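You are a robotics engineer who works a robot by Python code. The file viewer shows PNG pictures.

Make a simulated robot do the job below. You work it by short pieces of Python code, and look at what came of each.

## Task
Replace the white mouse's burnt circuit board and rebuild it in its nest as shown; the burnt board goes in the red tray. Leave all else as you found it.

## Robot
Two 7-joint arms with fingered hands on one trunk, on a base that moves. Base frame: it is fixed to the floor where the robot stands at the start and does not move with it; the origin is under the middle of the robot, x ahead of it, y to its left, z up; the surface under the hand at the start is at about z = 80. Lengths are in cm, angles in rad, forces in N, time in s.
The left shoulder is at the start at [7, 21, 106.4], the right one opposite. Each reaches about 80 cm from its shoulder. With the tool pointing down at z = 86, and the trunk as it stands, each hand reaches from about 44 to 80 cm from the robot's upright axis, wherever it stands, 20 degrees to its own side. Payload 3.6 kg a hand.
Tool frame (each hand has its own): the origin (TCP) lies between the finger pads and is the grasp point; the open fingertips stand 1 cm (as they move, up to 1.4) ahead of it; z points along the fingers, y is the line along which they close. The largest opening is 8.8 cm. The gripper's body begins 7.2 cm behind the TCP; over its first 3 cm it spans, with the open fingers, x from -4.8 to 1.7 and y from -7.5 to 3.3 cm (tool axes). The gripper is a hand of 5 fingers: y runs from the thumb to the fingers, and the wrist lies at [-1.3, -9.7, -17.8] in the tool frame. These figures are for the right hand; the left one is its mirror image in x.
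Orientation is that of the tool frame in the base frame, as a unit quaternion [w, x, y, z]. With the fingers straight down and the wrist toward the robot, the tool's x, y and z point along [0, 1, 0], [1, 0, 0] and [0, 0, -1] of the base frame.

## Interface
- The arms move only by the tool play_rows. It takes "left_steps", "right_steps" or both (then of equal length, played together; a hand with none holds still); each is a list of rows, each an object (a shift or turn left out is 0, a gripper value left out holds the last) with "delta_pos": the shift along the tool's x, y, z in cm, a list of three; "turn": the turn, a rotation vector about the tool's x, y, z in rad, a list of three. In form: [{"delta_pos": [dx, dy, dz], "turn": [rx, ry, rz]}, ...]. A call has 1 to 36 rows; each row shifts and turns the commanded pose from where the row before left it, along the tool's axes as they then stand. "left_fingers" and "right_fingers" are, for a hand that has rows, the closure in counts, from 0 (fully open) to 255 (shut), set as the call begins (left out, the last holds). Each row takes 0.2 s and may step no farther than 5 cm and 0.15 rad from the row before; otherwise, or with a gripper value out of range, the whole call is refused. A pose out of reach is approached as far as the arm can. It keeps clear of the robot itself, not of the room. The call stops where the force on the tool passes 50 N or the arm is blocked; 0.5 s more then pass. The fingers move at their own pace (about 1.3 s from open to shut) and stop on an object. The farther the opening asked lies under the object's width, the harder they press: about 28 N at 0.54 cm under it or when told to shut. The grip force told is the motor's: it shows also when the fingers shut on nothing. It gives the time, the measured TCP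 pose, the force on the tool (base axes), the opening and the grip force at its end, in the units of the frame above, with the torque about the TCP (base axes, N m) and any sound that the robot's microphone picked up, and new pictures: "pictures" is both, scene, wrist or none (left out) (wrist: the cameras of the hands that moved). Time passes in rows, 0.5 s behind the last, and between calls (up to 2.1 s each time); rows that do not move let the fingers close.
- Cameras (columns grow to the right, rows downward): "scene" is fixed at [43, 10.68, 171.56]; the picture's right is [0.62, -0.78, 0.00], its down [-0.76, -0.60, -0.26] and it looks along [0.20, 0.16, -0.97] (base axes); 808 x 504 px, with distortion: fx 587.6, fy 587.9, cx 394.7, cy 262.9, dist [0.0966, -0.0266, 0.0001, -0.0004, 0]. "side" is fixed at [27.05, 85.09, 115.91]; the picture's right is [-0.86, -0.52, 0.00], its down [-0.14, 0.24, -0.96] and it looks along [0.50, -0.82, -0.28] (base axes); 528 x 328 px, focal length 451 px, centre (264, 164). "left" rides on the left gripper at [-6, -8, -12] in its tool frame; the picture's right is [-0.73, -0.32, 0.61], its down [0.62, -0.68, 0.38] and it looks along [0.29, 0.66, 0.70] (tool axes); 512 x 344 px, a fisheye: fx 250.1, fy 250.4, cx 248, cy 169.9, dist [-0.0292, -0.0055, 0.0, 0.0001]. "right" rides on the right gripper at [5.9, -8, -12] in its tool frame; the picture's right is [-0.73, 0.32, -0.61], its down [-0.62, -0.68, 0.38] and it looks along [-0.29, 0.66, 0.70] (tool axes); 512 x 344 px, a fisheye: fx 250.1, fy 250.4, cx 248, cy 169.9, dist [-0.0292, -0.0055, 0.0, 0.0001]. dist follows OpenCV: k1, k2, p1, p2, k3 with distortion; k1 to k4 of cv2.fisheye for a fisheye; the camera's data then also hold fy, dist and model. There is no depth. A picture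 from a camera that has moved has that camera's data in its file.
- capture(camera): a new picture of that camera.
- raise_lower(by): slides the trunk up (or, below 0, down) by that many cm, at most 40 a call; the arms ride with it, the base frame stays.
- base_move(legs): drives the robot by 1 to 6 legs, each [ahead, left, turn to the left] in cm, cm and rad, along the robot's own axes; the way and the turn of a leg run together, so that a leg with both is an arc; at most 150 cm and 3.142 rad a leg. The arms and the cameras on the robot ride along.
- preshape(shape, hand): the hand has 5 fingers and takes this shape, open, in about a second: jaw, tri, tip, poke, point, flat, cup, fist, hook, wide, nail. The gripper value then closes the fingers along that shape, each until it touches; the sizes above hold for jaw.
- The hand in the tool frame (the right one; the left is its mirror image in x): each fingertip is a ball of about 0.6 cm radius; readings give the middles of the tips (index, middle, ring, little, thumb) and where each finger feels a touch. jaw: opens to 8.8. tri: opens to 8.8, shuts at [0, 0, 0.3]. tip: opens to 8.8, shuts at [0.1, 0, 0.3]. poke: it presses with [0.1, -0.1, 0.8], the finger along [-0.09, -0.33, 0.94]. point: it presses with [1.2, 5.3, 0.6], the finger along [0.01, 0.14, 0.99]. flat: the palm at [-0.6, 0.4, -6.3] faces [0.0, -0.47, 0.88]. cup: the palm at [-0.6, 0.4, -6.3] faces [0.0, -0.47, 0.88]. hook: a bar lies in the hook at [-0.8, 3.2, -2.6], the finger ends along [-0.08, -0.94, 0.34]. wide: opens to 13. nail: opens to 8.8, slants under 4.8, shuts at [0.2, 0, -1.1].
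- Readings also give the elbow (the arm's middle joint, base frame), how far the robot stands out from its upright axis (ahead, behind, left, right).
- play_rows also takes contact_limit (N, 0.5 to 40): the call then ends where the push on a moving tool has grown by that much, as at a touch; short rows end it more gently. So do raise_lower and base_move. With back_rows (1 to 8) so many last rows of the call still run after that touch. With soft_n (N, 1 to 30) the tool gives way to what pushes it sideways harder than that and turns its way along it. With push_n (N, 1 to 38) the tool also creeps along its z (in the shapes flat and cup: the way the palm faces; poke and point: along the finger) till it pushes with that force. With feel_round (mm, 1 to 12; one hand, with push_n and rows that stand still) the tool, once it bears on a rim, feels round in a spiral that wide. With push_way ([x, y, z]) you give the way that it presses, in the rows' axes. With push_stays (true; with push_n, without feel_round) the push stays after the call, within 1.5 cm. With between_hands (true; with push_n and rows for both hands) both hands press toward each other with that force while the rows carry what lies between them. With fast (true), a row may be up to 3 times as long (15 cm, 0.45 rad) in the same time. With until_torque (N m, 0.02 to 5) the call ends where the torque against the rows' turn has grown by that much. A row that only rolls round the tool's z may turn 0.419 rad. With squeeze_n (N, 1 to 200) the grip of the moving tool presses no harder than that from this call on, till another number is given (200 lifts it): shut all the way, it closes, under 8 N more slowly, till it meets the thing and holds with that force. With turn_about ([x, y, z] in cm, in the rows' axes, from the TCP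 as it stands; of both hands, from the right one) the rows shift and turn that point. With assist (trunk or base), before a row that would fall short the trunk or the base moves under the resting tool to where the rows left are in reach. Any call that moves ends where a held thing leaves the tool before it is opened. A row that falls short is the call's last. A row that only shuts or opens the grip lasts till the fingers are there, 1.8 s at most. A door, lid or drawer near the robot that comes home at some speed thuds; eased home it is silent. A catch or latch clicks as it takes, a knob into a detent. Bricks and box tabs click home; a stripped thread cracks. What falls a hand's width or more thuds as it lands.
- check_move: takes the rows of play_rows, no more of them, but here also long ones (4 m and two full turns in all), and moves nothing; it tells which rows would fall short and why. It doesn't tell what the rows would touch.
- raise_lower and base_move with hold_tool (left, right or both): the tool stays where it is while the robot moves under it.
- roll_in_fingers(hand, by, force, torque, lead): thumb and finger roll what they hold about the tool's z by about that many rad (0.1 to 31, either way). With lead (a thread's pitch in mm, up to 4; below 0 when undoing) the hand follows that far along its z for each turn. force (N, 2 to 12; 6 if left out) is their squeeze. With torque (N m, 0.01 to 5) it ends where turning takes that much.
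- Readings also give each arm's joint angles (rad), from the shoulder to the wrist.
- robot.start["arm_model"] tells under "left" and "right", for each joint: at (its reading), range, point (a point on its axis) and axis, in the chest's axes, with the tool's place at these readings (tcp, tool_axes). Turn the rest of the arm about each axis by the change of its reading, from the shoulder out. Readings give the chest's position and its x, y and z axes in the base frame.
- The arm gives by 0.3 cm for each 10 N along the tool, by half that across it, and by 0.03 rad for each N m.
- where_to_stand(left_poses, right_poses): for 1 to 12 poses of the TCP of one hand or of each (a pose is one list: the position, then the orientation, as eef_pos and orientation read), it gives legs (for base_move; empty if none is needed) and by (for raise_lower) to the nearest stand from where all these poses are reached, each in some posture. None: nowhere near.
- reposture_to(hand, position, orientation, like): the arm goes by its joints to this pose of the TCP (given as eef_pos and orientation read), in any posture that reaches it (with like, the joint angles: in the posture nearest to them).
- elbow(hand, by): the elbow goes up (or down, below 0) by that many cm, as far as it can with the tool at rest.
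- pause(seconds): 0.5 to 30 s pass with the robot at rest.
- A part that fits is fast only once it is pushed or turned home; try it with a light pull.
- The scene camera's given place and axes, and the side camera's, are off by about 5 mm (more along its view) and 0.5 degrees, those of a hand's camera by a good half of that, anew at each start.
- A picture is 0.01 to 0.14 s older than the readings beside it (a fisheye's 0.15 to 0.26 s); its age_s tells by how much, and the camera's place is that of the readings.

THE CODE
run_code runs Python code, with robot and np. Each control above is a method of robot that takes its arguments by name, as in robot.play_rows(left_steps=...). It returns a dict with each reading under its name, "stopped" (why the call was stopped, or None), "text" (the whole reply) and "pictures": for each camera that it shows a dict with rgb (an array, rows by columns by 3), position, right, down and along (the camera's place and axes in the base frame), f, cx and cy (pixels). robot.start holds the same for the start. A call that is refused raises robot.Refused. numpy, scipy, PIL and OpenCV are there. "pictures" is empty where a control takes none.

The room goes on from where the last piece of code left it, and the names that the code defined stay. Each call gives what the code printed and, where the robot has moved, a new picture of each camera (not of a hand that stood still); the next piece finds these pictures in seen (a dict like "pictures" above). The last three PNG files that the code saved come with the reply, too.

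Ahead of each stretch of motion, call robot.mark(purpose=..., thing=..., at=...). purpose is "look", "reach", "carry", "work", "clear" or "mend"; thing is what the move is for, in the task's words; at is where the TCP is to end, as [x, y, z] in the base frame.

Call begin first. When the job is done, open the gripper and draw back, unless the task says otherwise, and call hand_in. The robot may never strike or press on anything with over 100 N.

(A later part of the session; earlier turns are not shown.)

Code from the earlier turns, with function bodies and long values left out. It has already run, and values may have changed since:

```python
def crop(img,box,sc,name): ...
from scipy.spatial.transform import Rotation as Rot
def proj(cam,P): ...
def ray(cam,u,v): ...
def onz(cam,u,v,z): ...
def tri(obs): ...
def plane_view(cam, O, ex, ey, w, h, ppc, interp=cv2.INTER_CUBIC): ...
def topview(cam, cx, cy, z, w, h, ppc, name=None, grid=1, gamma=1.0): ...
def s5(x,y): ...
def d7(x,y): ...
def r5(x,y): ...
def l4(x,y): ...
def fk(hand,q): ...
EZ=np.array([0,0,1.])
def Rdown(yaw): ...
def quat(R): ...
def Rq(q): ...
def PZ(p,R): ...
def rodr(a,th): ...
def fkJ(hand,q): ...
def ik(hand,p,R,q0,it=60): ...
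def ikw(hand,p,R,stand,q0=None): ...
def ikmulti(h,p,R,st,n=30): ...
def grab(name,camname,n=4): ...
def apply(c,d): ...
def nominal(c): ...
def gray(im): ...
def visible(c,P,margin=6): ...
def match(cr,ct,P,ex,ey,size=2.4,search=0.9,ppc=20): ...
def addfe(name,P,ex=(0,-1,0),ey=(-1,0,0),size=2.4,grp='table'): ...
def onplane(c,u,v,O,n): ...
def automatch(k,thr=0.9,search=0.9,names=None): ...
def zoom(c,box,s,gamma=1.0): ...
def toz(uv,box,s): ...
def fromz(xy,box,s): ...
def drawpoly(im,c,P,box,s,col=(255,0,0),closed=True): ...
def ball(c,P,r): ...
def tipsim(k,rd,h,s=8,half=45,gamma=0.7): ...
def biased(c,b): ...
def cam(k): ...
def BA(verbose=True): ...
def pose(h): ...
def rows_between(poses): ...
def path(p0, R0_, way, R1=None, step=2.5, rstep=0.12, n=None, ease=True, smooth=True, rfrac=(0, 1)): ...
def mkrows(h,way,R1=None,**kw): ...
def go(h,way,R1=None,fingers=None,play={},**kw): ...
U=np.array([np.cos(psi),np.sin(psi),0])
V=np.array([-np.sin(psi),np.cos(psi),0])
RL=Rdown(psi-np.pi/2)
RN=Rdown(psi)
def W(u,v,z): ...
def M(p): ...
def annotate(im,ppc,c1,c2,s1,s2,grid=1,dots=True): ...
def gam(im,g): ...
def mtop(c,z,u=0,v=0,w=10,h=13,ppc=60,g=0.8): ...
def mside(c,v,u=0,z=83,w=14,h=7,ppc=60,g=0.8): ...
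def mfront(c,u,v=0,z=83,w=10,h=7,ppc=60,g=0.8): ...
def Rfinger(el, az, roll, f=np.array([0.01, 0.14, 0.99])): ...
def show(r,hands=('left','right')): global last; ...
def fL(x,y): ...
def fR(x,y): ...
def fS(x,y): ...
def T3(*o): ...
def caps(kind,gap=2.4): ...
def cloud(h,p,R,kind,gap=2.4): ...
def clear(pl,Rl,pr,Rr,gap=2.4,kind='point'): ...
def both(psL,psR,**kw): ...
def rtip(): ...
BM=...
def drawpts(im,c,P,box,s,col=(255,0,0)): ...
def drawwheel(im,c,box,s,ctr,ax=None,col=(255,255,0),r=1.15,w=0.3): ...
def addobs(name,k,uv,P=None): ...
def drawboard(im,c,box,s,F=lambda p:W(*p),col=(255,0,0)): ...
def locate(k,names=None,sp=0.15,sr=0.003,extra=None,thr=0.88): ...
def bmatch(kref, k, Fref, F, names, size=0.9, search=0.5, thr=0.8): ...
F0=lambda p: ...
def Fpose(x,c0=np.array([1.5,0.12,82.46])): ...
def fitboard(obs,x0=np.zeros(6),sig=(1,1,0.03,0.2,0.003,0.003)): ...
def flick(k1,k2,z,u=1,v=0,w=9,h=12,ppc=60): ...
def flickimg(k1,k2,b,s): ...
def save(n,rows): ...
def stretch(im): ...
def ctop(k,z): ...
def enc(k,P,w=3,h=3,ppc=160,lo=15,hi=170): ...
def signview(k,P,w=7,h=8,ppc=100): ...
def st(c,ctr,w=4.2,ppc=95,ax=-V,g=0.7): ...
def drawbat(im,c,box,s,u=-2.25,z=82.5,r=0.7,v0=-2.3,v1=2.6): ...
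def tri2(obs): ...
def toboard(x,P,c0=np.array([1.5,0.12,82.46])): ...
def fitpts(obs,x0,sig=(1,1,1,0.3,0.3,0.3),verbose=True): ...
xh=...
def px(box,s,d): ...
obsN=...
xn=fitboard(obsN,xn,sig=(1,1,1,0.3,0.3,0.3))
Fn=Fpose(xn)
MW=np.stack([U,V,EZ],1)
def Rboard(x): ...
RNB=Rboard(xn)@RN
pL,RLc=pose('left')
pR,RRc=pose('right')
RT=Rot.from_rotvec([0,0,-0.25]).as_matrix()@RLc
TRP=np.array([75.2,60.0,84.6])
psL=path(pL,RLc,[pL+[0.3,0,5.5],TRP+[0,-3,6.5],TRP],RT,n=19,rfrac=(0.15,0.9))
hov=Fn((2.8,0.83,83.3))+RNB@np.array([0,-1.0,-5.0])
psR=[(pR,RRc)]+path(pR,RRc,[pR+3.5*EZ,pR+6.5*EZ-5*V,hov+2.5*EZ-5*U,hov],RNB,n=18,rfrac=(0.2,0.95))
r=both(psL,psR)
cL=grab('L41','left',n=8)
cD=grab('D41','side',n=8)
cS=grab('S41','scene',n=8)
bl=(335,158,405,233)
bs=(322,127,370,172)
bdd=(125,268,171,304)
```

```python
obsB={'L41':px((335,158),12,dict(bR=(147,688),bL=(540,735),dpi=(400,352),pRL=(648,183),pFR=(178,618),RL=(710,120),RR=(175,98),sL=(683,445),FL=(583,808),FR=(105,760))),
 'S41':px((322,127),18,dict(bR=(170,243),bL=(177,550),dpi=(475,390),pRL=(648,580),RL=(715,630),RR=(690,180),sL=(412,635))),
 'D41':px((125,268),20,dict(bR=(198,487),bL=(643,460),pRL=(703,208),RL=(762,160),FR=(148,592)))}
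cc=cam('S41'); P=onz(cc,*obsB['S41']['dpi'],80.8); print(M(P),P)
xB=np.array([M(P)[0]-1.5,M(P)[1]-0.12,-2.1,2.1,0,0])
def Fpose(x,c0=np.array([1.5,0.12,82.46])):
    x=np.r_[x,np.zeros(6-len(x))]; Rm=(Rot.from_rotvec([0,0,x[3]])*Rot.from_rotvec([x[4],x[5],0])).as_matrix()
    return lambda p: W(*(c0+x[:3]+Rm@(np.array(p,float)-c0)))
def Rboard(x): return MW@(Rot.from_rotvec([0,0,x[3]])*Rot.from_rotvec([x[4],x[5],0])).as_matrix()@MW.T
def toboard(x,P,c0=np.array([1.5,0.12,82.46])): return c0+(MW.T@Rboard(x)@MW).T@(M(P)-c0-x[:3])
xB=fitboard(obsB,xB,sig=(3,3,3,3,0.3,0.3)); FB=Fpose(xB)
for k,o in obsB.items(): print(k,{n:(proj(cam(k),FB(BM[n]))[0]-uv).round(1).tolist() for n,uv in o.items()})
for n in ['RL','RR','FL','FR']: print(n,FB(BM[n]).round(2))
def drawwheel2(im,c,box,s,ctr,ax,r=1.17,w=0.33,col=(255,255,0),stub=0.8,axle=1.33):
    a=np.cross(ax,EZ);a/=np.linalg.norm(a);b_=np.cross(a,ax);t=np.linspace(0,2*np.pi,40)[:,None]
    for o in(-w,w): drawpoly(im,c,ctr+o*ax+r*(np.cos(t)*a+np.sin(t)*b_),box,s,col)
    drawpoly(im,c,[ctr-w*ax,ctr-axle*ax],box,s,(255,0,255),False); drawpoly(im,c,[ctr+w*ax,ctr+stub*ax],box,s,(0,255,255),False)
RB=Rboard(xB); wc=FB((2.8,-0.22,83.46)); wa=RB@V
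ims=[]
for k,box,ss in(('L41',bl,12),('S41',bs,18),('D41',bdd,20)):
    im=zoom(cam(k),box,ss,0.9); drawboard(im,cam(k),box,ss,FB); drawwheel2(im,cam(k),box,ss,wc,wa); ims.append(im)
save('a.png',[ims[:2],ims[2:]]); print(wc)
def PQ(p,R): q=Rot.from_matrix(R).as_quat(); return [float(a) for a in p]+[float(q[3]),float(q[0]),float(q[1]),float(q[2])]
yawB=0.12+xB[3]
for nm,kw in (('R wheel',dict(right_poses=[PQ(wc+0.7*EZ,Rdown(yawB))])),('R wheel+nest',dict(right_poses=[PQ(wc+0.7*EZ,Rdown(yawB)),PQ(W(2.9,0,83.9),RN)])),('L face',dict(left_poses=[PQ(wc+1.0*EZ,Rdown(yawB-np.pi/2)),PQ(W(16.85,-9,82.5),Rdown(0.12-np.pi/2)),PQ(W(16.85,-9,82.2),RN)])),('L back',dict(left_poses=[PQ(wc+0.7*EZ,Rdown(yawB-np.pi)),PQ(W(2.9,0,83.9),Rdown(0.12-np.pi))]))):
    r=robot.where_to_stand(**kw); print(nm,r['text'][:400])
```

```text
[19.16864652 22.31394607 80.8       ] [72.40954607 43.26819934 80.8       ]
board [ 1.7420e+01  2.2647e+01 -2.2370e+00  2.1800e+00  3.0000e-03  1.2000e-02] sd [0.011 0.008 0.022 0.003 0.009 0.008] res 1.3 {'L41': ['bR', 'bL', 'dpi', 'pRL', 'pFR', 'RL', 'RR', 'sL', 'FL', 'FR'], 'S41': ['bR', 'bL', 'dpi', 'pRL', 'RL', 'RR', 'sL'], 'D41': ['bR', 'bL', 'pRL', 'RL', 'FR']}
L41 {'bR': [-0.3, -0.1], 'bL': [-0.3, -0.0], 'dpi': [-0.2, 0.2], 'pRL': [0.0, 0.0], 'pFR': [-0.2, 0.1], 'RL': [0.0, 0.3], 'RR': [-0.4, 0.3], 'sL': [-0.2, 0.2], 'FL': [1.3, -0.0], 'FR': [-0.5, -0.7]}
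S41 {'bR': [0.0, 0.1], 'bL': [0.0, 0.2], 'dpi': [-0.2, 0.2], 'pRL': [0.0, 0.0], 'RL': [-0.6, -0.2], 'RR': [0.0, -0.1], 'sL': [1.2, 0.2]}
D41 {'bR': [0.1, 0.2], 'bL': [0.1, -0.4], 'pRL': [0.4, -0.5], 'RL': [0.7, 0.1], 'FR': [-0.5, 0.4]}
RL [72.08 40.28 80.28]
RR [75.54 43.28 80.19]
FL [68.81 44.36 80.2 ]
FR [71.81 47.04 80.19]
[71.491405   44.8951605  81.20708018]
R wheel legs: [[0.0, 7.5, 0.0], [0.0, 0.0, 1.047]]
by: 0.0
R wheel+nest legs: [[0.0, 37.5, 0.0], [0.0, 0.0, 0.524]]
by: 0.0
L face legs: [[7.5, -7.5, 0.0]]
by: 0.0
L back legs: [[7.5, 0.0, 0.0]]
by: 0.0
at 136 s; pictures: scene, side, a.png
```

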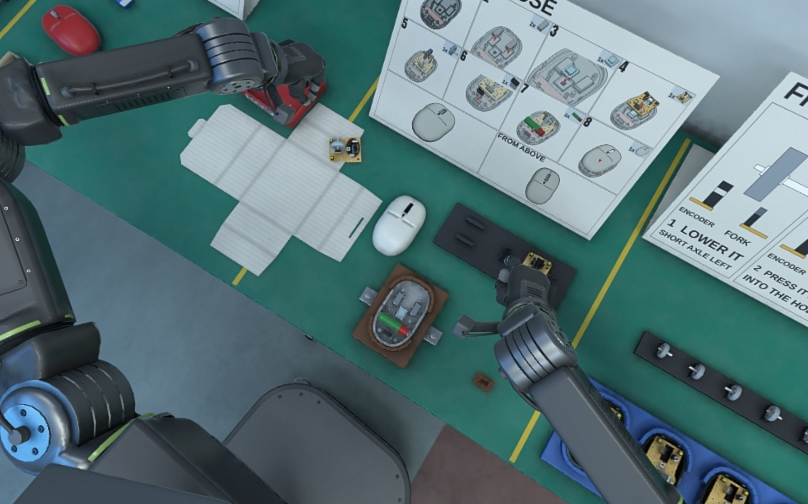

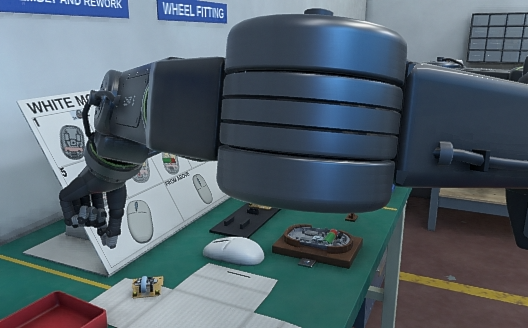

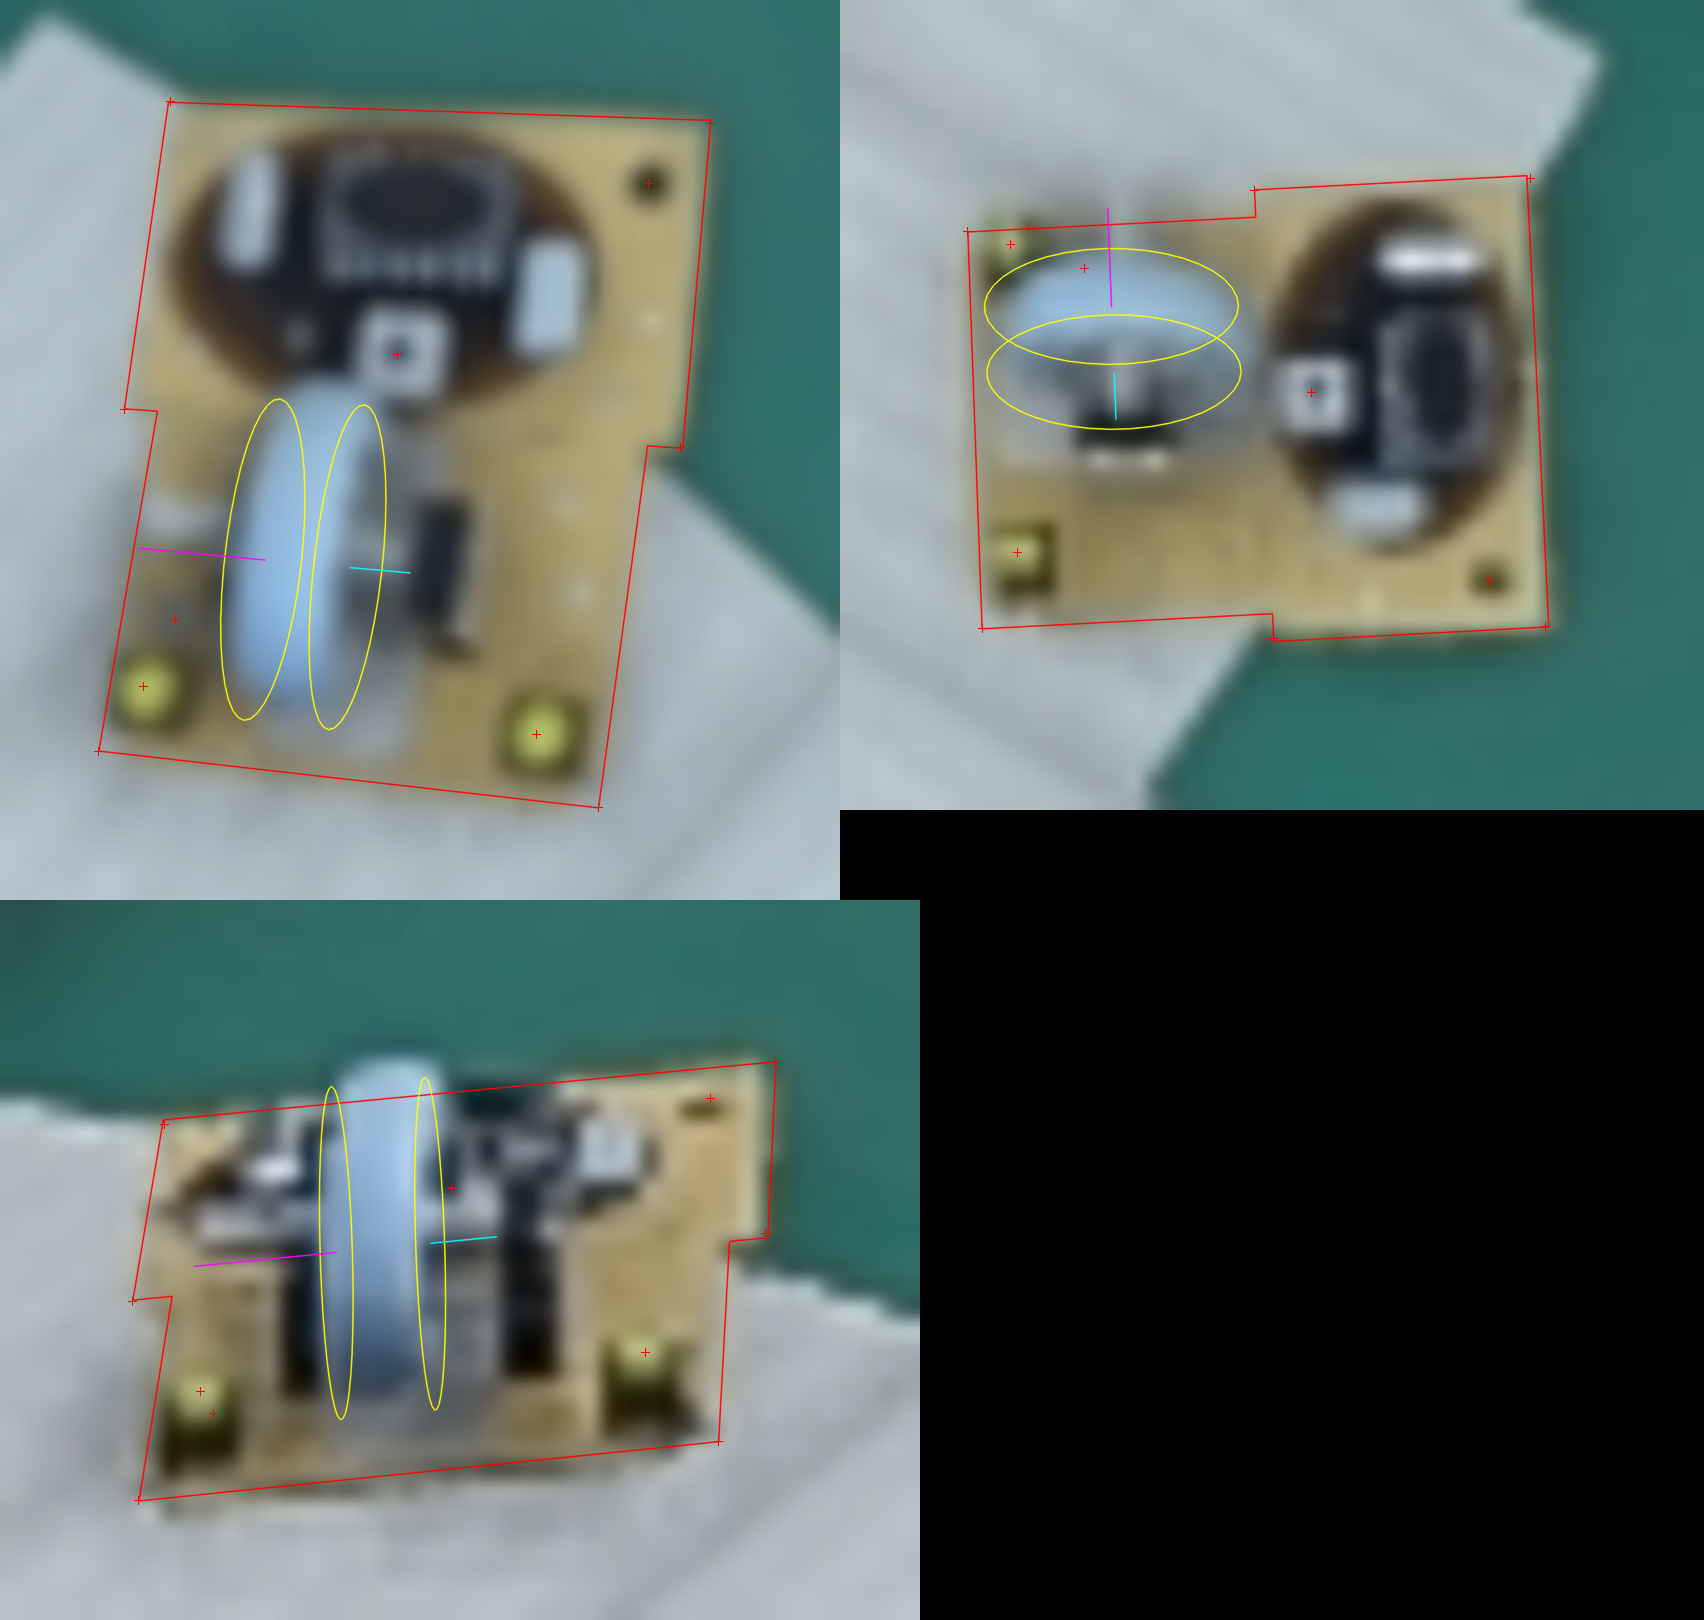

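```python
qL=np.array(last['left_joint angles']); qR=np.array(last['right_joint angles'])
ST=(14.96,16.29,0.0,106.34)
wc=FB((2.67,-0.22,83.55))
def tst(h,p,R,stand,q0):
    q,err,mg,P=ikw(h,p,R,stand,q0); return q,np.round(err,2),np.round(mg,2),P
for nm,h,p,R,q0 in [('L rim -0.87','left',wc+0.75*EZ,Rdown(yawB-np.pi),qL),('L face .7','left',wc+1.0*EZ,Rdown(yawB-np.pi/2),qL),('L cradle RL','left',W(16.85,-9,82.5),RL,qL),('L cradle RN','left',W(16.85,-9,82.2),RN,qL),('L nest back','left',W(2.6,0,83.9),Rdown(0.12-np.pi),qL),('R wheel','right',wc+0.75*EZ,Rdown(yawB),qR),('R nest','right',W(2.9,0,83.9),RN,qR),('R newboard','right',Fn((2.8,0.83,83.6)),RNB,qR),('R cradle RN','right',W(16.85,-9,82.2),RN,qR)]:
    for stand in (ST,(20,16.3,0,106.3),(15,16.3,0,118),(20,16.3,0,118)):
        q,err,mg,P=tst(h,p,R,stand,q0); print(nm,stand,'err',err,'mg',mg,q.round(2))
```

```text
L rim -0.87 (14.96, 16.29, 0.0, 106.34) err 0.0 mg [1.38 1.46 0.76 1.   0.93 0.64 2.44] [ 1.59  1.06 -1.81  1.51  1.93 -0.77 -0.56]
L rim -0.87 (20, 16.3, 0, 106.3) err 0.0 mg [1.36 1.35 0.75 0.76 1.05 0.66 2.56] [ 1.6   1.21 -1.82  1.75  1.81 -0.75 -0.44]
L rim -0.87 (15, 16.3, 0, 118) err 0.0 mg [1.68 1.37 0.82 1.17 0.9  0.82 2.26] [ 1.29  0.96 -1.74  1.35  1.96 -0.59 -0.74]
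L rim -0.87 (20, 16.3, 0, 118) err 0.0 mg [1.67 1.46 0.77 0.92 1.05 0.89 2.41] [ 1.3   1.11 -1.8   1.59  1.81 -0.52 -0.59]
L face .7 (14.96, 16.29, 0.0, 106.34) err 0.0 mg [1.04 1.19 0.3  0.74 1.81 0.2  1.12] [ 1.92  0.78 -2.26  1.77  1.05 -1.21  1.88]
L face .7 (20, 16.3, 0, 106.3) err 0.0 mg [0.97 1.28 0.24 0.52 1.87 0.14 1.01] [ 2.    0.87 -2.33  2.    0.99 -1.27  1.99]
L face .7 (15, 16.3, 0, 118) err 0.0 mg [1.41 1.15 0.42 0.89 2.05 0.27 1.02] [ 1.56  0.75 -2.15  1.62  0.81 -1.14  1.98]
L face .7 (20, 16.3, 0, 118) err 0.0 mg [1.37 1.24 0.35 0.68 2.14 0.2  0.9 ] [ 1.6   0.84 -2.21  1.84  0.73 -1.21  2.1 ]
L cradle RL (14.96, 16.29, 0.0, 106.34) err 0.0 mg [1.43 0.61 0.82 1.   0.76 0.51 2.18] [ 1.54  0.21 -1.74  1.04  2.1  -0.91 -0.82]
L cradle RL (20, 16.3, 0, 106.3) err 0.0 mg [1.39 0.74 0.78 1.15 0.89 0.62 2.4 ] [ 1.58  0.33 -1.78  1.37  1.97 -0.8  -0.6 ]
L cradle RL (15, 16.3, 0, 118) err 0.0 mg [1.68 0.52 0.89 0.77 0.84 0.57 1.99] [ 1.28  0.12 -1.68  0.81  2.02 -0.85 -1.01]
L cradle RL (20, 16.3, 0, 118) err 0.0 mg [1.65 0.67 0.81 1.16 0.99 0.71 2.26] [ 1.32  0.27 -1.76  1.19  1.88 -0.71 -0.74]
L cradle RN (14.96, 16.29, 0.0, 106.34) err 0.0 mg [1.17 0.44 0.46 1.13 1.67 0.35 1.33] [ 1.8   0.04 -2.11  1.39  1.2  -1.06  1.67]
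L cradle RN (20, 16.3, 0, 106.3) err 0.0 mg [1.07 0.44 0.4  0.89 1.68 0.33 1.12] [ 1.9   0.04 -2.16  1.62  1.18 -1.08  1.88]
L cradle RN (15, 16.3, 0, 118) err 0.0 mg [1.52 0.42 0.54 1.18 1.98 0.36 1.31] [ 1.45  0.02 -2.03  1.21  0.88 -1.06  1.69]
L cradle RN (20, 16.3, 0, 118) err 0.0 mg [1.43 0.44 0.43 1.06 1.99 0.3  1.09] [ 1.54  0.04 -2.13  1.46  0.87 -1.11  1.91]
L nest back (14.96, 16.29, 0.0, 106.34) err 0.83 mg [1.08 0.54 0.33 1.16 0.22 0.   0.77] [ 1.89  0.14 -2.24  1.35  2.64 -1.41 -2.23]
L nest back (20, 16.3, 0, 106.3) err 0.0 mg [1.06 0.64 0.39 0.9  0.3  0.09 0.92] [ 1.91  0.24 -2.17  1.61  2.57 -1.32 -2.09]
L nest back (15, 16.3, 0, 118) err 0.0 mg [1.36 0.5  0.33 1.16 0.39 0.07 0.72] [ 1.6   0.1  -2.24  1.2   2.47 -1.34 -2.28]
L nest back (20, 16.3, 0, 118) err 0.0 mg [1.35 0.59 0.37 1.04 0.49 0.19 0.88] [ 1.62  0.19 -2.19  1.47  2.37 -1.22 -2.12]
R wheel (14.96, 16.29, 0.0, 106.34) err 63.83 mg [1.62 0.   1.39 0.   1.69 0.   0.  ] [ 1.34 -0.4  -1.17  0.03 -1.17  1.41 -3.  ]
R wheel (20, 16.3, 0, 106.3) err 58.12 mg [1.69 0.13 1.34 0.4  1.63 0.05 0.07] [ 1.28 -0.27 -1.23  0.43 -1.23  1.36 -2.93]
R wheel (15, 16.3, 0, 118) err 64.38 mg [1.83 0.13 1.28 0.3  1.62 0.05 0.08] [ 1.14 -0.27 -1.29  0.33 -1.24  1.37 -2.93]
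R wheel (20, 16.3, 0, 118) err 60.47 mg [1.83 0.13 1.22 0.41 1.55 0.05 0.08] [ 1.13 -0.27 -1.34  0.44 -1.32  1.36 -2.92]
R nest (14.96, 16.29, 0.0, 106.34) err 0.0 mg [0.91 0.53 0.38 0.44 0.77 0.36 1.89] [ 2.06  0.13 -2.19  2.07 -2.09  1.05 -1.11]
R nest (20, 16.3, 0, 106.3) err 0.0 mg [0.81 0.45 0.36 0.29 0.77 0.35 2.09] [ 2.16  0.05 -2.21  2.23 -2.09  1.07 -0.91]
R nest (15, 16.3, 0, 118) err 0.0 mg [1.28 0.51 0.32 0.58 0.44 0.28 1.96] [ 1.69  0.11 -2.25  1.94 -2.43  1.13 -1.04]
R nest (20, 16.3, 0, 118) err 0.0 mg [1.21 0.41 0.25 0.43 0.43 0.22 2.17] [ 1.75  0.01 -2.32  2.08 -2.44  1.2  -0.83]
R newboard (14.96, 16.29, 0.0, 106.34) err 0.0 mg [1.19 0.79 0.5  0.97 0.84 0.43 1.09] [ 1.78  0.39 -2.07  1.54 -2.02  0.99 -1.91]
R newboard (20, 16.3, 0, 106.3) err 0.0 mg [1.12 0.84 0.43 0.73 0.77 0.38 1.28] [ 1.85  0.44 -2.13  1.78 -2.09  1.03 -1.72]
R newboard (15, 16.3, 0, 118) err 0.0 mg [1.5  0.75 0.55 1.13 0.57 0.49 1.15] [ 1.47  0.35 -2.01  1.38 -2.29  0.92 -1.85]
R newboard (20, 16.3, 0, 118) err 0.0 mg [1.44 0.81 0.47 0.89 0.48 0.42 1.35] [ 1.52  0.41 -2.09  1.62 -2.38  1.   -1.65]
R cradle RN (14.96, 16.29, 0.0, 106.34) err 0.0 mg [1.21 0.79 0.54 0.89 0.76 0.47 1.24] [ 1.75  0.39 -2.03  1.62 -2.1   0.95 -1.76]
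R cradle RN (20, 16.3, 0, 106.3) err 0.0 mg [1.14 0.83 0.47 0.67 0.69 0.42 1.44] [ 1.83  0.43 -2.09  1.85 -2.17  1.   -1.57]
R cradle RN (15, 16.3, 0, 118) err 0.0 mg [1.52 0.75 0.57 1.05 0.49 0.53 1.31] [ 1.45  0.35 -1.99  1.46 -2.37  0.88 -1.7 ]
R cradle RN (20, 16.3, 0, 118) err 0.0 mg [1.47 0.8  0.49 0.83 0.39 0.45 1.5 ] [ 1.5   0.4  -2.07  1.69 -2.47  0.96 -1.5 ]
at 136 s; pictures: none, as the robot has not moved
```

```python
for k,kd,x0 in (('L38','D38',[0,0,0,0,0,0]),('L39','D39',[0,0,0.1,0,0,0.05]),('L40','D40',xh)):
    x=np.array(x0,float)
    for it in range(2):
        o=bmatch('L37',k,F0,Fpose(x),['bR','pFR','pRL','dpi','RL','RR','sR'],thr=0.7,size=0.8,search=0.4)
        od=bmatch('D37',kd,F0,Fpose(x),['bL','RL','dpi','RR'],thr=0.55,size=1.3,search=0.7)
        x=fitboard({k:o,kd:od},x,sig=(1,1,1,0.3,0.3,0.3))
    print(k,'enc at',M(Fpose(x)((2.8,0.83,83.35))).round(2),'tcp',M(cam(k)['tcp']).round(2))
for roll in (-0.4,-0.2,0,0.2,0.4):
  for stand in (ST,(15,16.3,0,116)):
    out=[]
    for p,yaw in ((wc+0.75*EZ,yawB-np.pi),(W(2.6,0,83.9),0.12-np.pi),(W(2.6,0,89),0.12-np.pi)):
        q,err,mg,P=tst('left',p,Rdown(yaw)@Rot.from_rotvec([0,roll,0]).as_matrix(),stand,qL); out.append((float(err),float(mg.min()),int(mg.argmin())))
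    print(roll,stand,out)
```

```text
board [ 0.012 -0.004  0.056  0.014  0.003  0.061] sd [0.011 0.011 0.021 0.004 0.01  0.008] res 0.83 {'L38': ['bR', 'pFR', 'pRL', 'dpi', 'RL', 'RR', 'sR'], 'D38': ['bL', 'RL', 'dpi', 'RR']}
board [0.007 0.001 0.057 0.016 0.001 0.067] sd [0.011 0.011 0.021 0.004 0.01  0.008] res 0.73 {'L38': ['bR', 'pFR', 'pRL', 'dpi', 'RL', 'RR', 'sR'], 'D38': ['bL', 'RL', 'dpi', 'RR']}
L38 enc at [ 2.85  0.85 83.32] tcp [ 2.92  0.96 83.61]
board [-0.012  0.056  0.076  0.04   0.021  0.109] sd [0.011 0.01  0.02  0.004 0.01  0.008] res 2.05 {'L39': ['bR', 'pFR', 'pRL', 'dpi', 'RL', 'RR', 'sR'], 'D39': ['bL', 'RL', 'dpi', 'RR']}
board [-0.037  0.029  0.144  0.049  0.035  0.123] sd [0.011 0.01  0.02  0.004 0.01  0.008] res 1.67 {'L39': ['bR', 'pFR', 'pRL', 'dpi', 'RL', 'RR', 'sR'], 'D39': ['bL', 'RL', 'dpi', 'RR']}
L39 enc at [ 2.83  0.9  83.35] tcp [ 2.79  1.06 83.7 ]
board [-0.14  -0.07   1.429 -0.002  0.178  0.076] sd [0.011 0.01  0.023 0.004 0.012 0.01 ] res 2.63 {'L40': ['bR', 'pFR', 'pRL', 'dpi', 'RL', 'RR', 'sR'], 'D40': ['RL', 'dpi', 'RR']}
board [-1.430e-01 -7.000e-02  1.431e+00  1.000e-03  1.810e-01  7.900e-02] sd [0.011 0.01  0.023 0.004 0.012 0.01 ] res 2.67 {'L40': ['bR', 'pFR', 'pRL', 'dpi', 'RL', 'RR', 'sR'], 'D40': ['RL', 'dpi', 'RR']}
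L40 enc at [ 2.73  0.6  84.79] tcp [ 2.83  0.9  84.97]
-0.4 (14.96, 16.29, 0.0, 106.34) [(0.0, 0.3, 5), (10.25, 0.0, 5), (13.87, 0.0, 5)]
-0.4 (15, 16.3, 0, 116) [(0.0, 0.33, 5), (7.33, 0.0, 5), (8.32, 0.0, 5)]
-0.2 (14.96, 16.29, 0.0, 106.34) [(0.0, 0.49, 5), (4.77, 0.0, 5), (7.68, 0.0, 5)]
-0.2 (15, 16.3, 0, 116) [(0.0, 0.58, 5), (1.73, 0.0, 5), (2.94, 0.0, 5)]
0 (14.96, 16.29, 0.0, 106.34) [(0.0, 0.64, 5), (0.83, 0.0, 5), (3.39, 0.0, 5)]
0 (15, 16.3, 0, 116) [(0.0, 0.8, 5), (0.0, 0.06, 5), (0.0, 0.02, 5)]
0.2 (14.96, 16.29, 0.0, 106.34) [(0.0, 0.74, 5), (0.0, 0.06, 5), (0.19, 0.0, 5)]
0.2 (15, 16.3, 0, 116) [(0.0, 0.76, 2), (0.0, 0.14, 5), (0.0, 0.11, 5)]
0.4 (14.96, 16.29, 0.0, 106.34) [(0.0, 0.69, 3), (0.0, 0.12, 5), (0.0, 0.06, 5)]
0.4 (15, 16.3, 0, 116) [(0.0, 0.74, 2), (0.0, 0.2, 5), (0.0, 0.16, 5)]
at 136 s; pictures: none, as the robot has not moved
```

```python
def Ry(a): return Rot.from_rotvec([0,a,0]).as_matrix()
def Rx(a): return Rot.from_rotvec([a,0,0]).as_matrix()
def Rz(a): return Rot.from_rotvec([0,0,a]).as_matrix()
pL,RLc=pose('left')
for roll in (0.0,0.2,0.35,0.5):
  for pit in (0.0,0.08):
    R1=Rdown(yawB-np.pi)@Ry(roll); R2=Rdown(0.12-np.pi)@Rx(pit)@Ry(roll)
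    ps=path(pL,RLc,[wc+0.75*EZ],R1,n=7,ease=False)
    ps+=path(*ps[-1],[wc+6*EZ,W(2.6,0,88),W(2.6,0,86)],R2,n=18,ease=False)[1:]
    ps+=path(*ps[-1],[W(2.6,0,83.9)],n=2)[1:]
    r=robot.check_move(left_steps=rows_between(ps)); print(roll,pit,r['text'][:420].replace('\n',' | '))
```

```text
0.0 0.0 every row is in reach | left fingertips at the last pose, as now bent (base frame): [[58.2, 19.3, 83.5], [59.2, 18.5, 87.8], [59.6, 17.3, 88.6], [59.8, 16.3, 89.1], [59.3, 19.4, 83.6]]
0.0 0.08 every row is in reach | left fingertips at the last pose, as now bent (base frame): [[58.3, 19.3, 83.5], [59.0, 18.5, 87.9], [59.2, 17.2, 88.7], [59.4, 16.3, 89.2], [59.4, 19.4, 83.7]]
0.2 0.0 every row is in reach | left fingertips at the last pose, as now bent (base frame): [[58.2, 19.2, 83.5], [59.1, 19.3, 87.9], [59.5, 18.2, 89.0], [59.7, 17.4, 89.6], [59.3, 19.3, 83.6]]
0.2 0.08 every row is in reach | left fingertips at the last pose, as now bent (base frame): [[58.3, 19.3, 83.5], [58.8, 19.3, 87.9], [59.1, 18.2, 89.0], [59.2, 17.3, 89.7], [59.4, 19.3, 83.7]]
0.35 0.0 every row is in reach | left fingertips at the last pose, as now bent (base frame): [[58.2, 19.2, 83.5], [59.1, 19.9, 87.9], [59.4, 19.0, 89.1], [59.6, 18.3, 89.9], [59.3, 19.3, 83.6]]
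0.35 0.08 every row is in reach | left fingertips at the last pose, as now bent (base frame): [[58.3, 19.2, 83.5], [58.8, 19.9, 87.9], [59.0, 19.0, 89.1], [59.1, 18.2, 89.9], [59.4, 19.3, 83.7]]
0.5 0.0 every row is in reach | left fingertips at the last pose, as now bent (base frame): [[58.2, 19.1, 83.5], [59.0, 20.5, 87.7], [59.3, 19.8, 89.1], [59.4, 19.2, 90.0], [59.3, 19.2, 83.7]]
0.5 0.08 every row is in reach | left fingertips at the last pose, as now bent (base frame): [[58.3, 19.1, 83.5], [58.7, 20.5, 87.7], [58.9, 19.7, 89.1], [59.0, 19.1, 90.0], [59.4, 19.2, 83.7]]
at 136 s; pictures: scene, side
```

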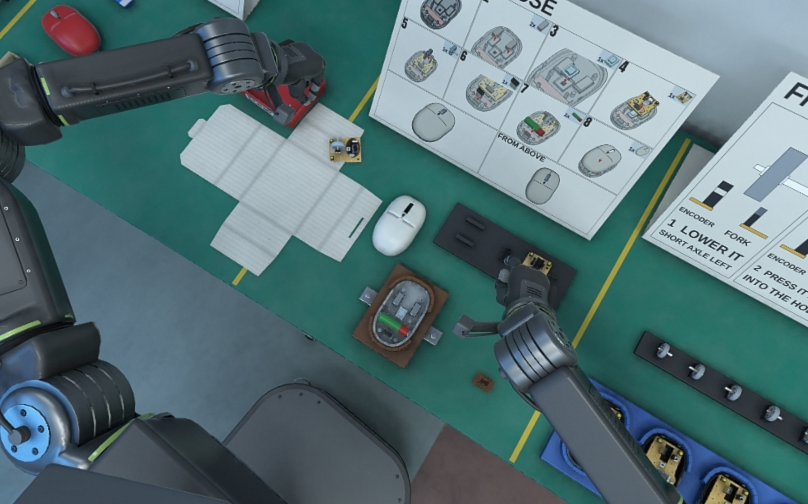

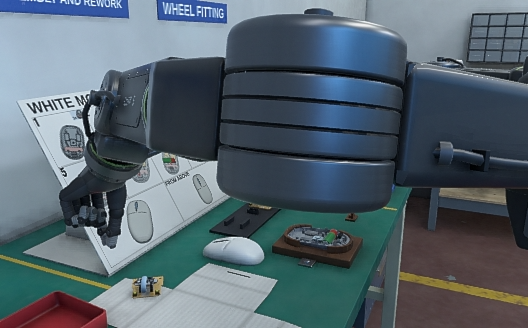

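```python
xn=fitboard(obsN,xn,sig=(1,1,1,0.3,0.3,0.3)); Fn=Fpose(xn)
RG=Rboard(xn)@RN@Rz(0.055)@Rx(0.035)
print((MW.T@RG).round(3))
G=Fn((2.8,0.80,83.32))
hov=G+RG@np.array([0,0.15,-0.25-2.3])
robot.mark(purpose='reach',thing='new circuit board',at=[float(a) for a in hov])
r=robot.preshape(shape='tip',hand='right'); show(r,('right',))
pL,RLc=pose('left'); pR,RRc=pose('right')
RW1=Rdown(yawB-np.pi)@Ry(0.25); hovL=wc+3.4*EZ
psL=path(pL,RLc,[hovL],RW1,n=9)
psR=path(pR,RRc,[hov+[-1,0,2.5],hov],RG,n=9,rfrac=(0,0.8))
r=both(psL,psR,left_fingers=160,right_fingers=196)
print(r['left_fingertips'],r['right_fingertips'])
cR=grab('R42','right'); cL=grab('L42','left'); cD=grab('D42','side'); cS=grab('S42','scene')
for k in('R42','L42'):
    try: locate(k)
    except Exception as e: print(k,e)
br=(175,160,315,300); bl2=(195,150,335,290)
im=zoom(cam('R42'),br,6.5,0.8); drawboard(im,cam('R42'),br,6.5,Fn)
im2=zoom(cam('L42'),bl2,6.5,0.8); drawboard(im2,cam('L42'),bl2,6.5,FB)
save('a.png',[[im,im2]])
```

```text
board [ 1.5167e+01 -1.4139e+01 -1.4570e+00 -1.0000e-02 -1.2700e-01  4.2000e-02] sd [0.014 0.01  0.019 0.004 0.008 0.006] res 0.68 {'L40': ['bL', 'bR', 'dpi', 'pRL', 'pFR', 'RL', 'RR', 'sL'], 'S40': ['bL', 'bR', 'dpi', 'pRL', 'pFR', 'RL', 'RR', 'sL', 'sR'], 'R1': ['bL', 'bR', 'dpi', 'pRL', 'pFR', 'RL', 'RR'], 'D16': ['RL', 'RR', 'FL']}
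[[ 0.062  0.995 -0.078]
 [ 0.99  -0.071 -0.124]
 [-0.129 -0.069 -0.989]]
t 136.8 stopped: None
  right [66.0, 8.4, 88.27] M [  8.63 -11.54  88.27] [-0.044, 0.586, 0.809, 0.021] F [0.1, -0.4, 0.2] T [0.03, 0.02, -0.01] gap 8.39 grip 0.0 q [1.548, 0.775, -1.557, 2.039, -2.077, 1.155, -2.063]
t 140.1 stopped: None
  left [71.47, 44.77, 84.8] M [18.42 23.92 84.8 ] [-0.044, 0.927, 0.354, 0.116] F [-0.8, 0.2, 0.0] T [-0.01, -0.02, 0.01] gap 3.29 grip 0.1 q [1.873, 1.119, -2.086, 1.778, 1.55, -0.627, -0.248]
  right [75.88, 8.07, 84.36] M [ 18.4  -13.05  84.36] [0.023, 0.685, 0.725, -0.069] F [0.2, 0.1, -0.4] T [-0.01, 0.0, 0.0] gap 2.0 grip 0.0 q [1.674, 0.428, -1.831, 1.536, -2.065, 1.196, -1.981]
[[-0.01, 2.18, 0.37], [0.7, -0.29, -3.87], [2.14, -0.59, -4.59], [3.07, -0.66, -5.18], [0.01, -2.45, 0.31]] [[-0.07, 1.54, 0.31], [-0.69, -0.27, -3.92], [-2.14, -0.58, -4.67], [-3.07, -0.66, -5.19], [0.05, -1.66, 0.2]]
R42 5 med 0.33 corr [ 0.013  0.194 -0.136 -0.001  0.001 -0.001] sd [0.02 0.02 0.02] tcp M [ 18.37 -12.91  84.35]
L42 15 med 0.10 corr [-0.001 -0.057 -0.017 -0.002 -0.     0.002] sd [0.02 0.01 0.02] tcp M [18.41 23.86 84.78]
at 140 s; pictures: scene, right, left, side, a.png
```

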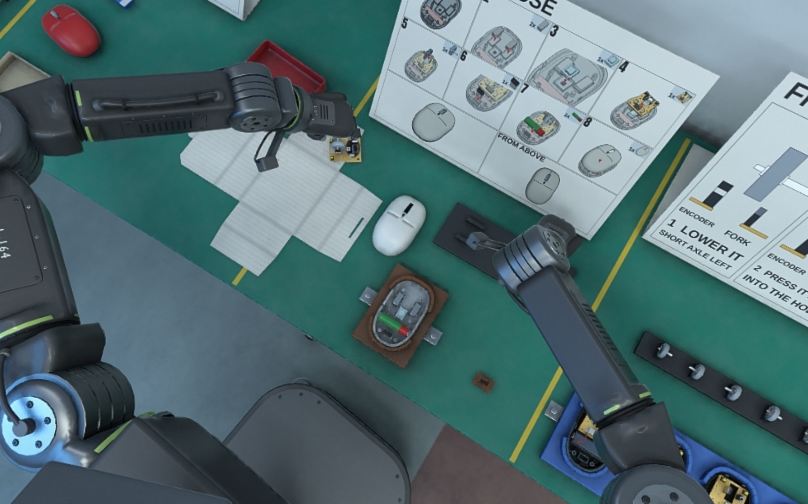

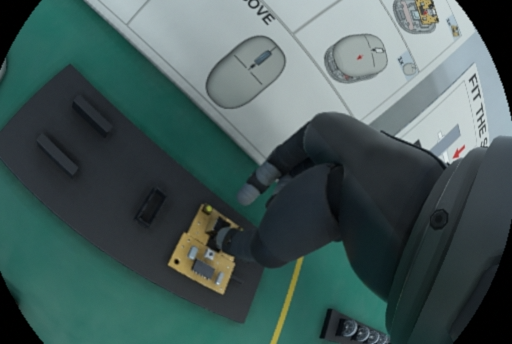

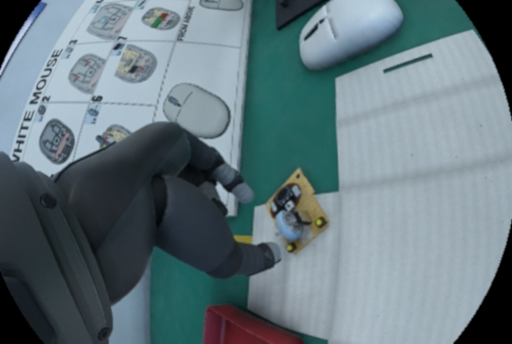

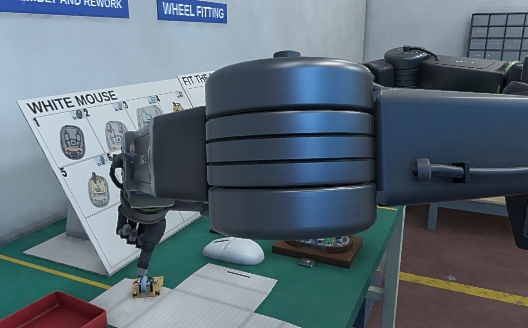

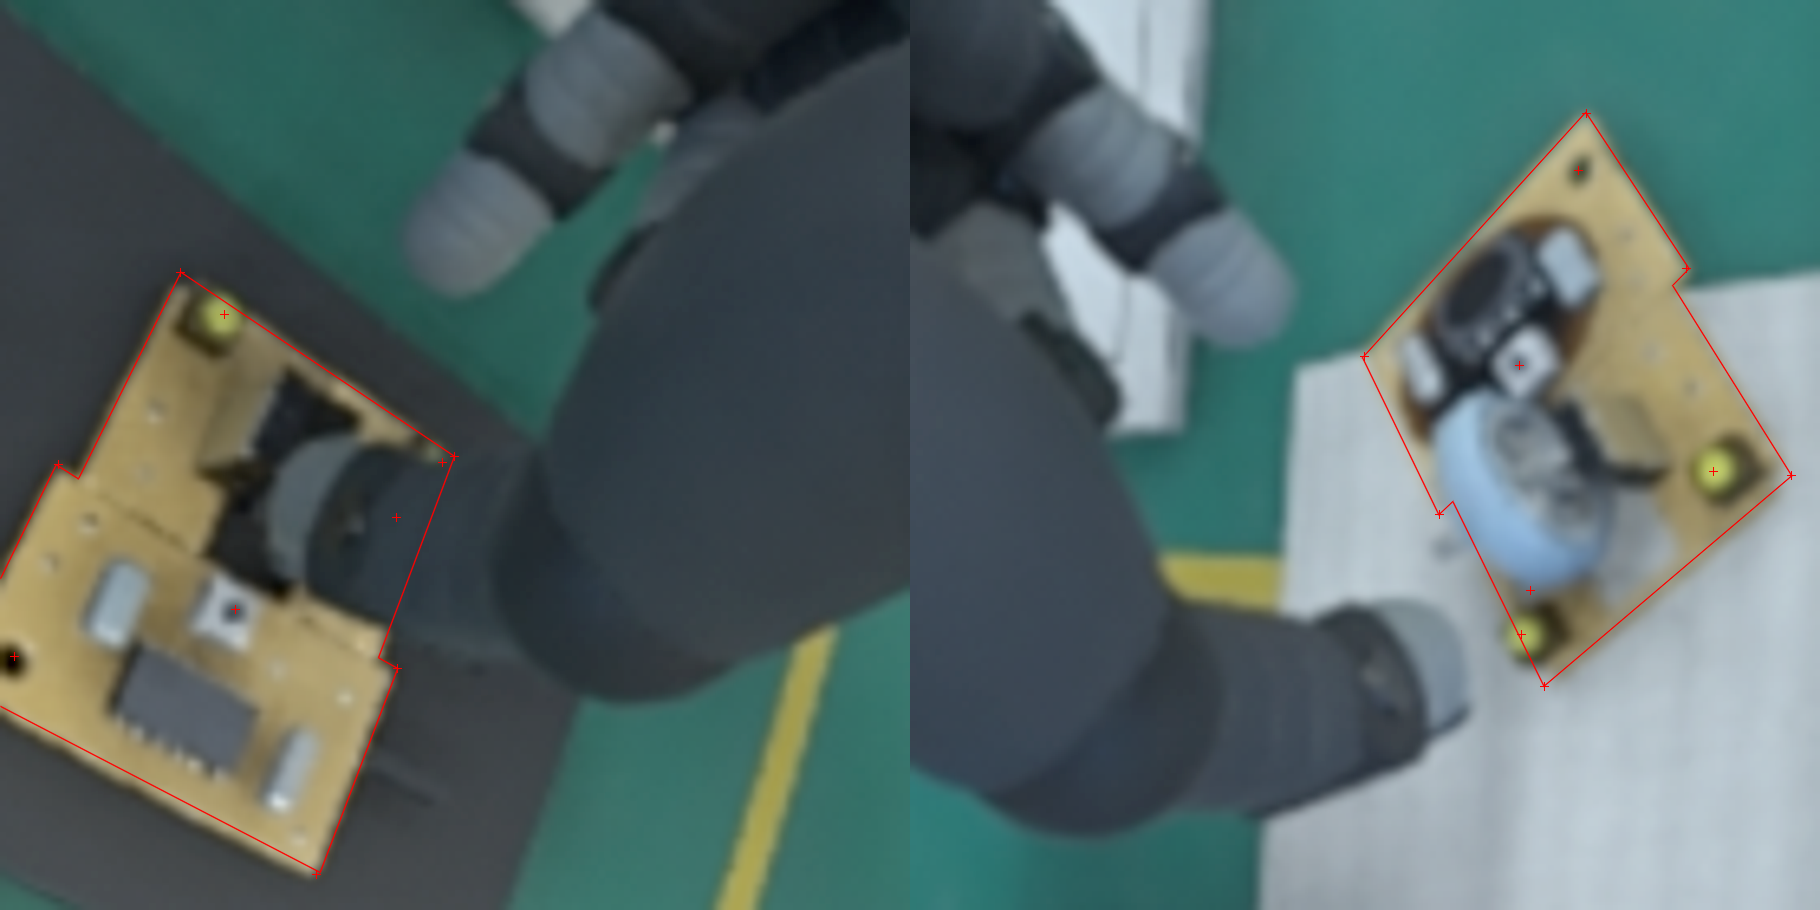

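```python
grab('R42','right',n=10)
o=bmatch('R1','R42',Fn,Fn,['bL','pRL','dpi','RL','RR','sL','sR'],thr=0.7,size=0.9,search=0.4); print(o.keys())
c=locate('R42',extra=[(Fn(BM[n]),uv) for n,uv in o.items()])
print({n:(proj(c,Fn(BM[n]))[0]-uv).round(1).tolist() for n,uv in o.items()})
for i in (0,4): print(toboard(xn,c['tcp']+c['Rt']@np.array(last['right_fingertips'][i])).round(2))
ENC=[(2.25,1.05,83.66),(3.35,1.05,83.66),(3.35,0.62,83.66),(2.25,0.62,83.66)]
def bview(c,F,p,w,h,ppc,g=0.6):
    p=np.array(p,float); im=plane_view(c,F(p),F(p+[0,-1,0])-F(p),F(p+[-1,0,0])-F(p),w,h,ppc).astype(float); lo,hi=np.percentile(im,[0.2,99.5])
    im=(np.clip((im-lo)/(hi-lo),0,1)**g*255).astype(np.uint8); return annotate(im,ppc,p[1],p[0],-1,-1)
save('a.png',[[bview(c,Fn,(2.8,0.8,83.6),3,3,200),bview(cam('L42'),FB,(2.8,0.8,83.6),3,3,200),bview(cam('L41'),FB,(2.8,0.8,83.6),3,3,200)],[bview(c,Fn,(2.8,0.8,82.46),3,3,200),bview(cam('L42'),FB,(2.8,0.8,82.46),3,3,200),bview(cam('L41'),FB,(2.8,0.8,82.46),3,3,200)]])
for k,x in(('R42',xn),('L42',xB),('L41',xB)): print(k,toboard(x,cam(k)['position']).round(1))
```

```text
dict_keys(['bL', 'pRL', 'dpi', 'RL', 'RR', 'sL', 'sR'])
R42 12 med 0.41 corr [ 0.077  0.2   -0.143 -0.001  0.001 -0.001] sd [0.01 0.01 0.02] tcp M [ 18.44 -12.91  84.34]
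{'bL': [0.5, 0.5], 'pRL': [0.4, 0.1], 'dpi': [-0.2, -0.3], 'RL': [-0.6, -0.5], 'RR': [-0.0, 0.2], 'sL': [-0.2, -0.3], 'sR': [0.6, -0.6]}
[ 4.64  0.66 85.62]
[ 1.46  0.94 85.84]
R42 [-3.9  6.7 97.9]
L42 [10.2  8.7 97.1]
L41 [  7.1   5.  104.7]
at 140 s; pictures: a.png
```

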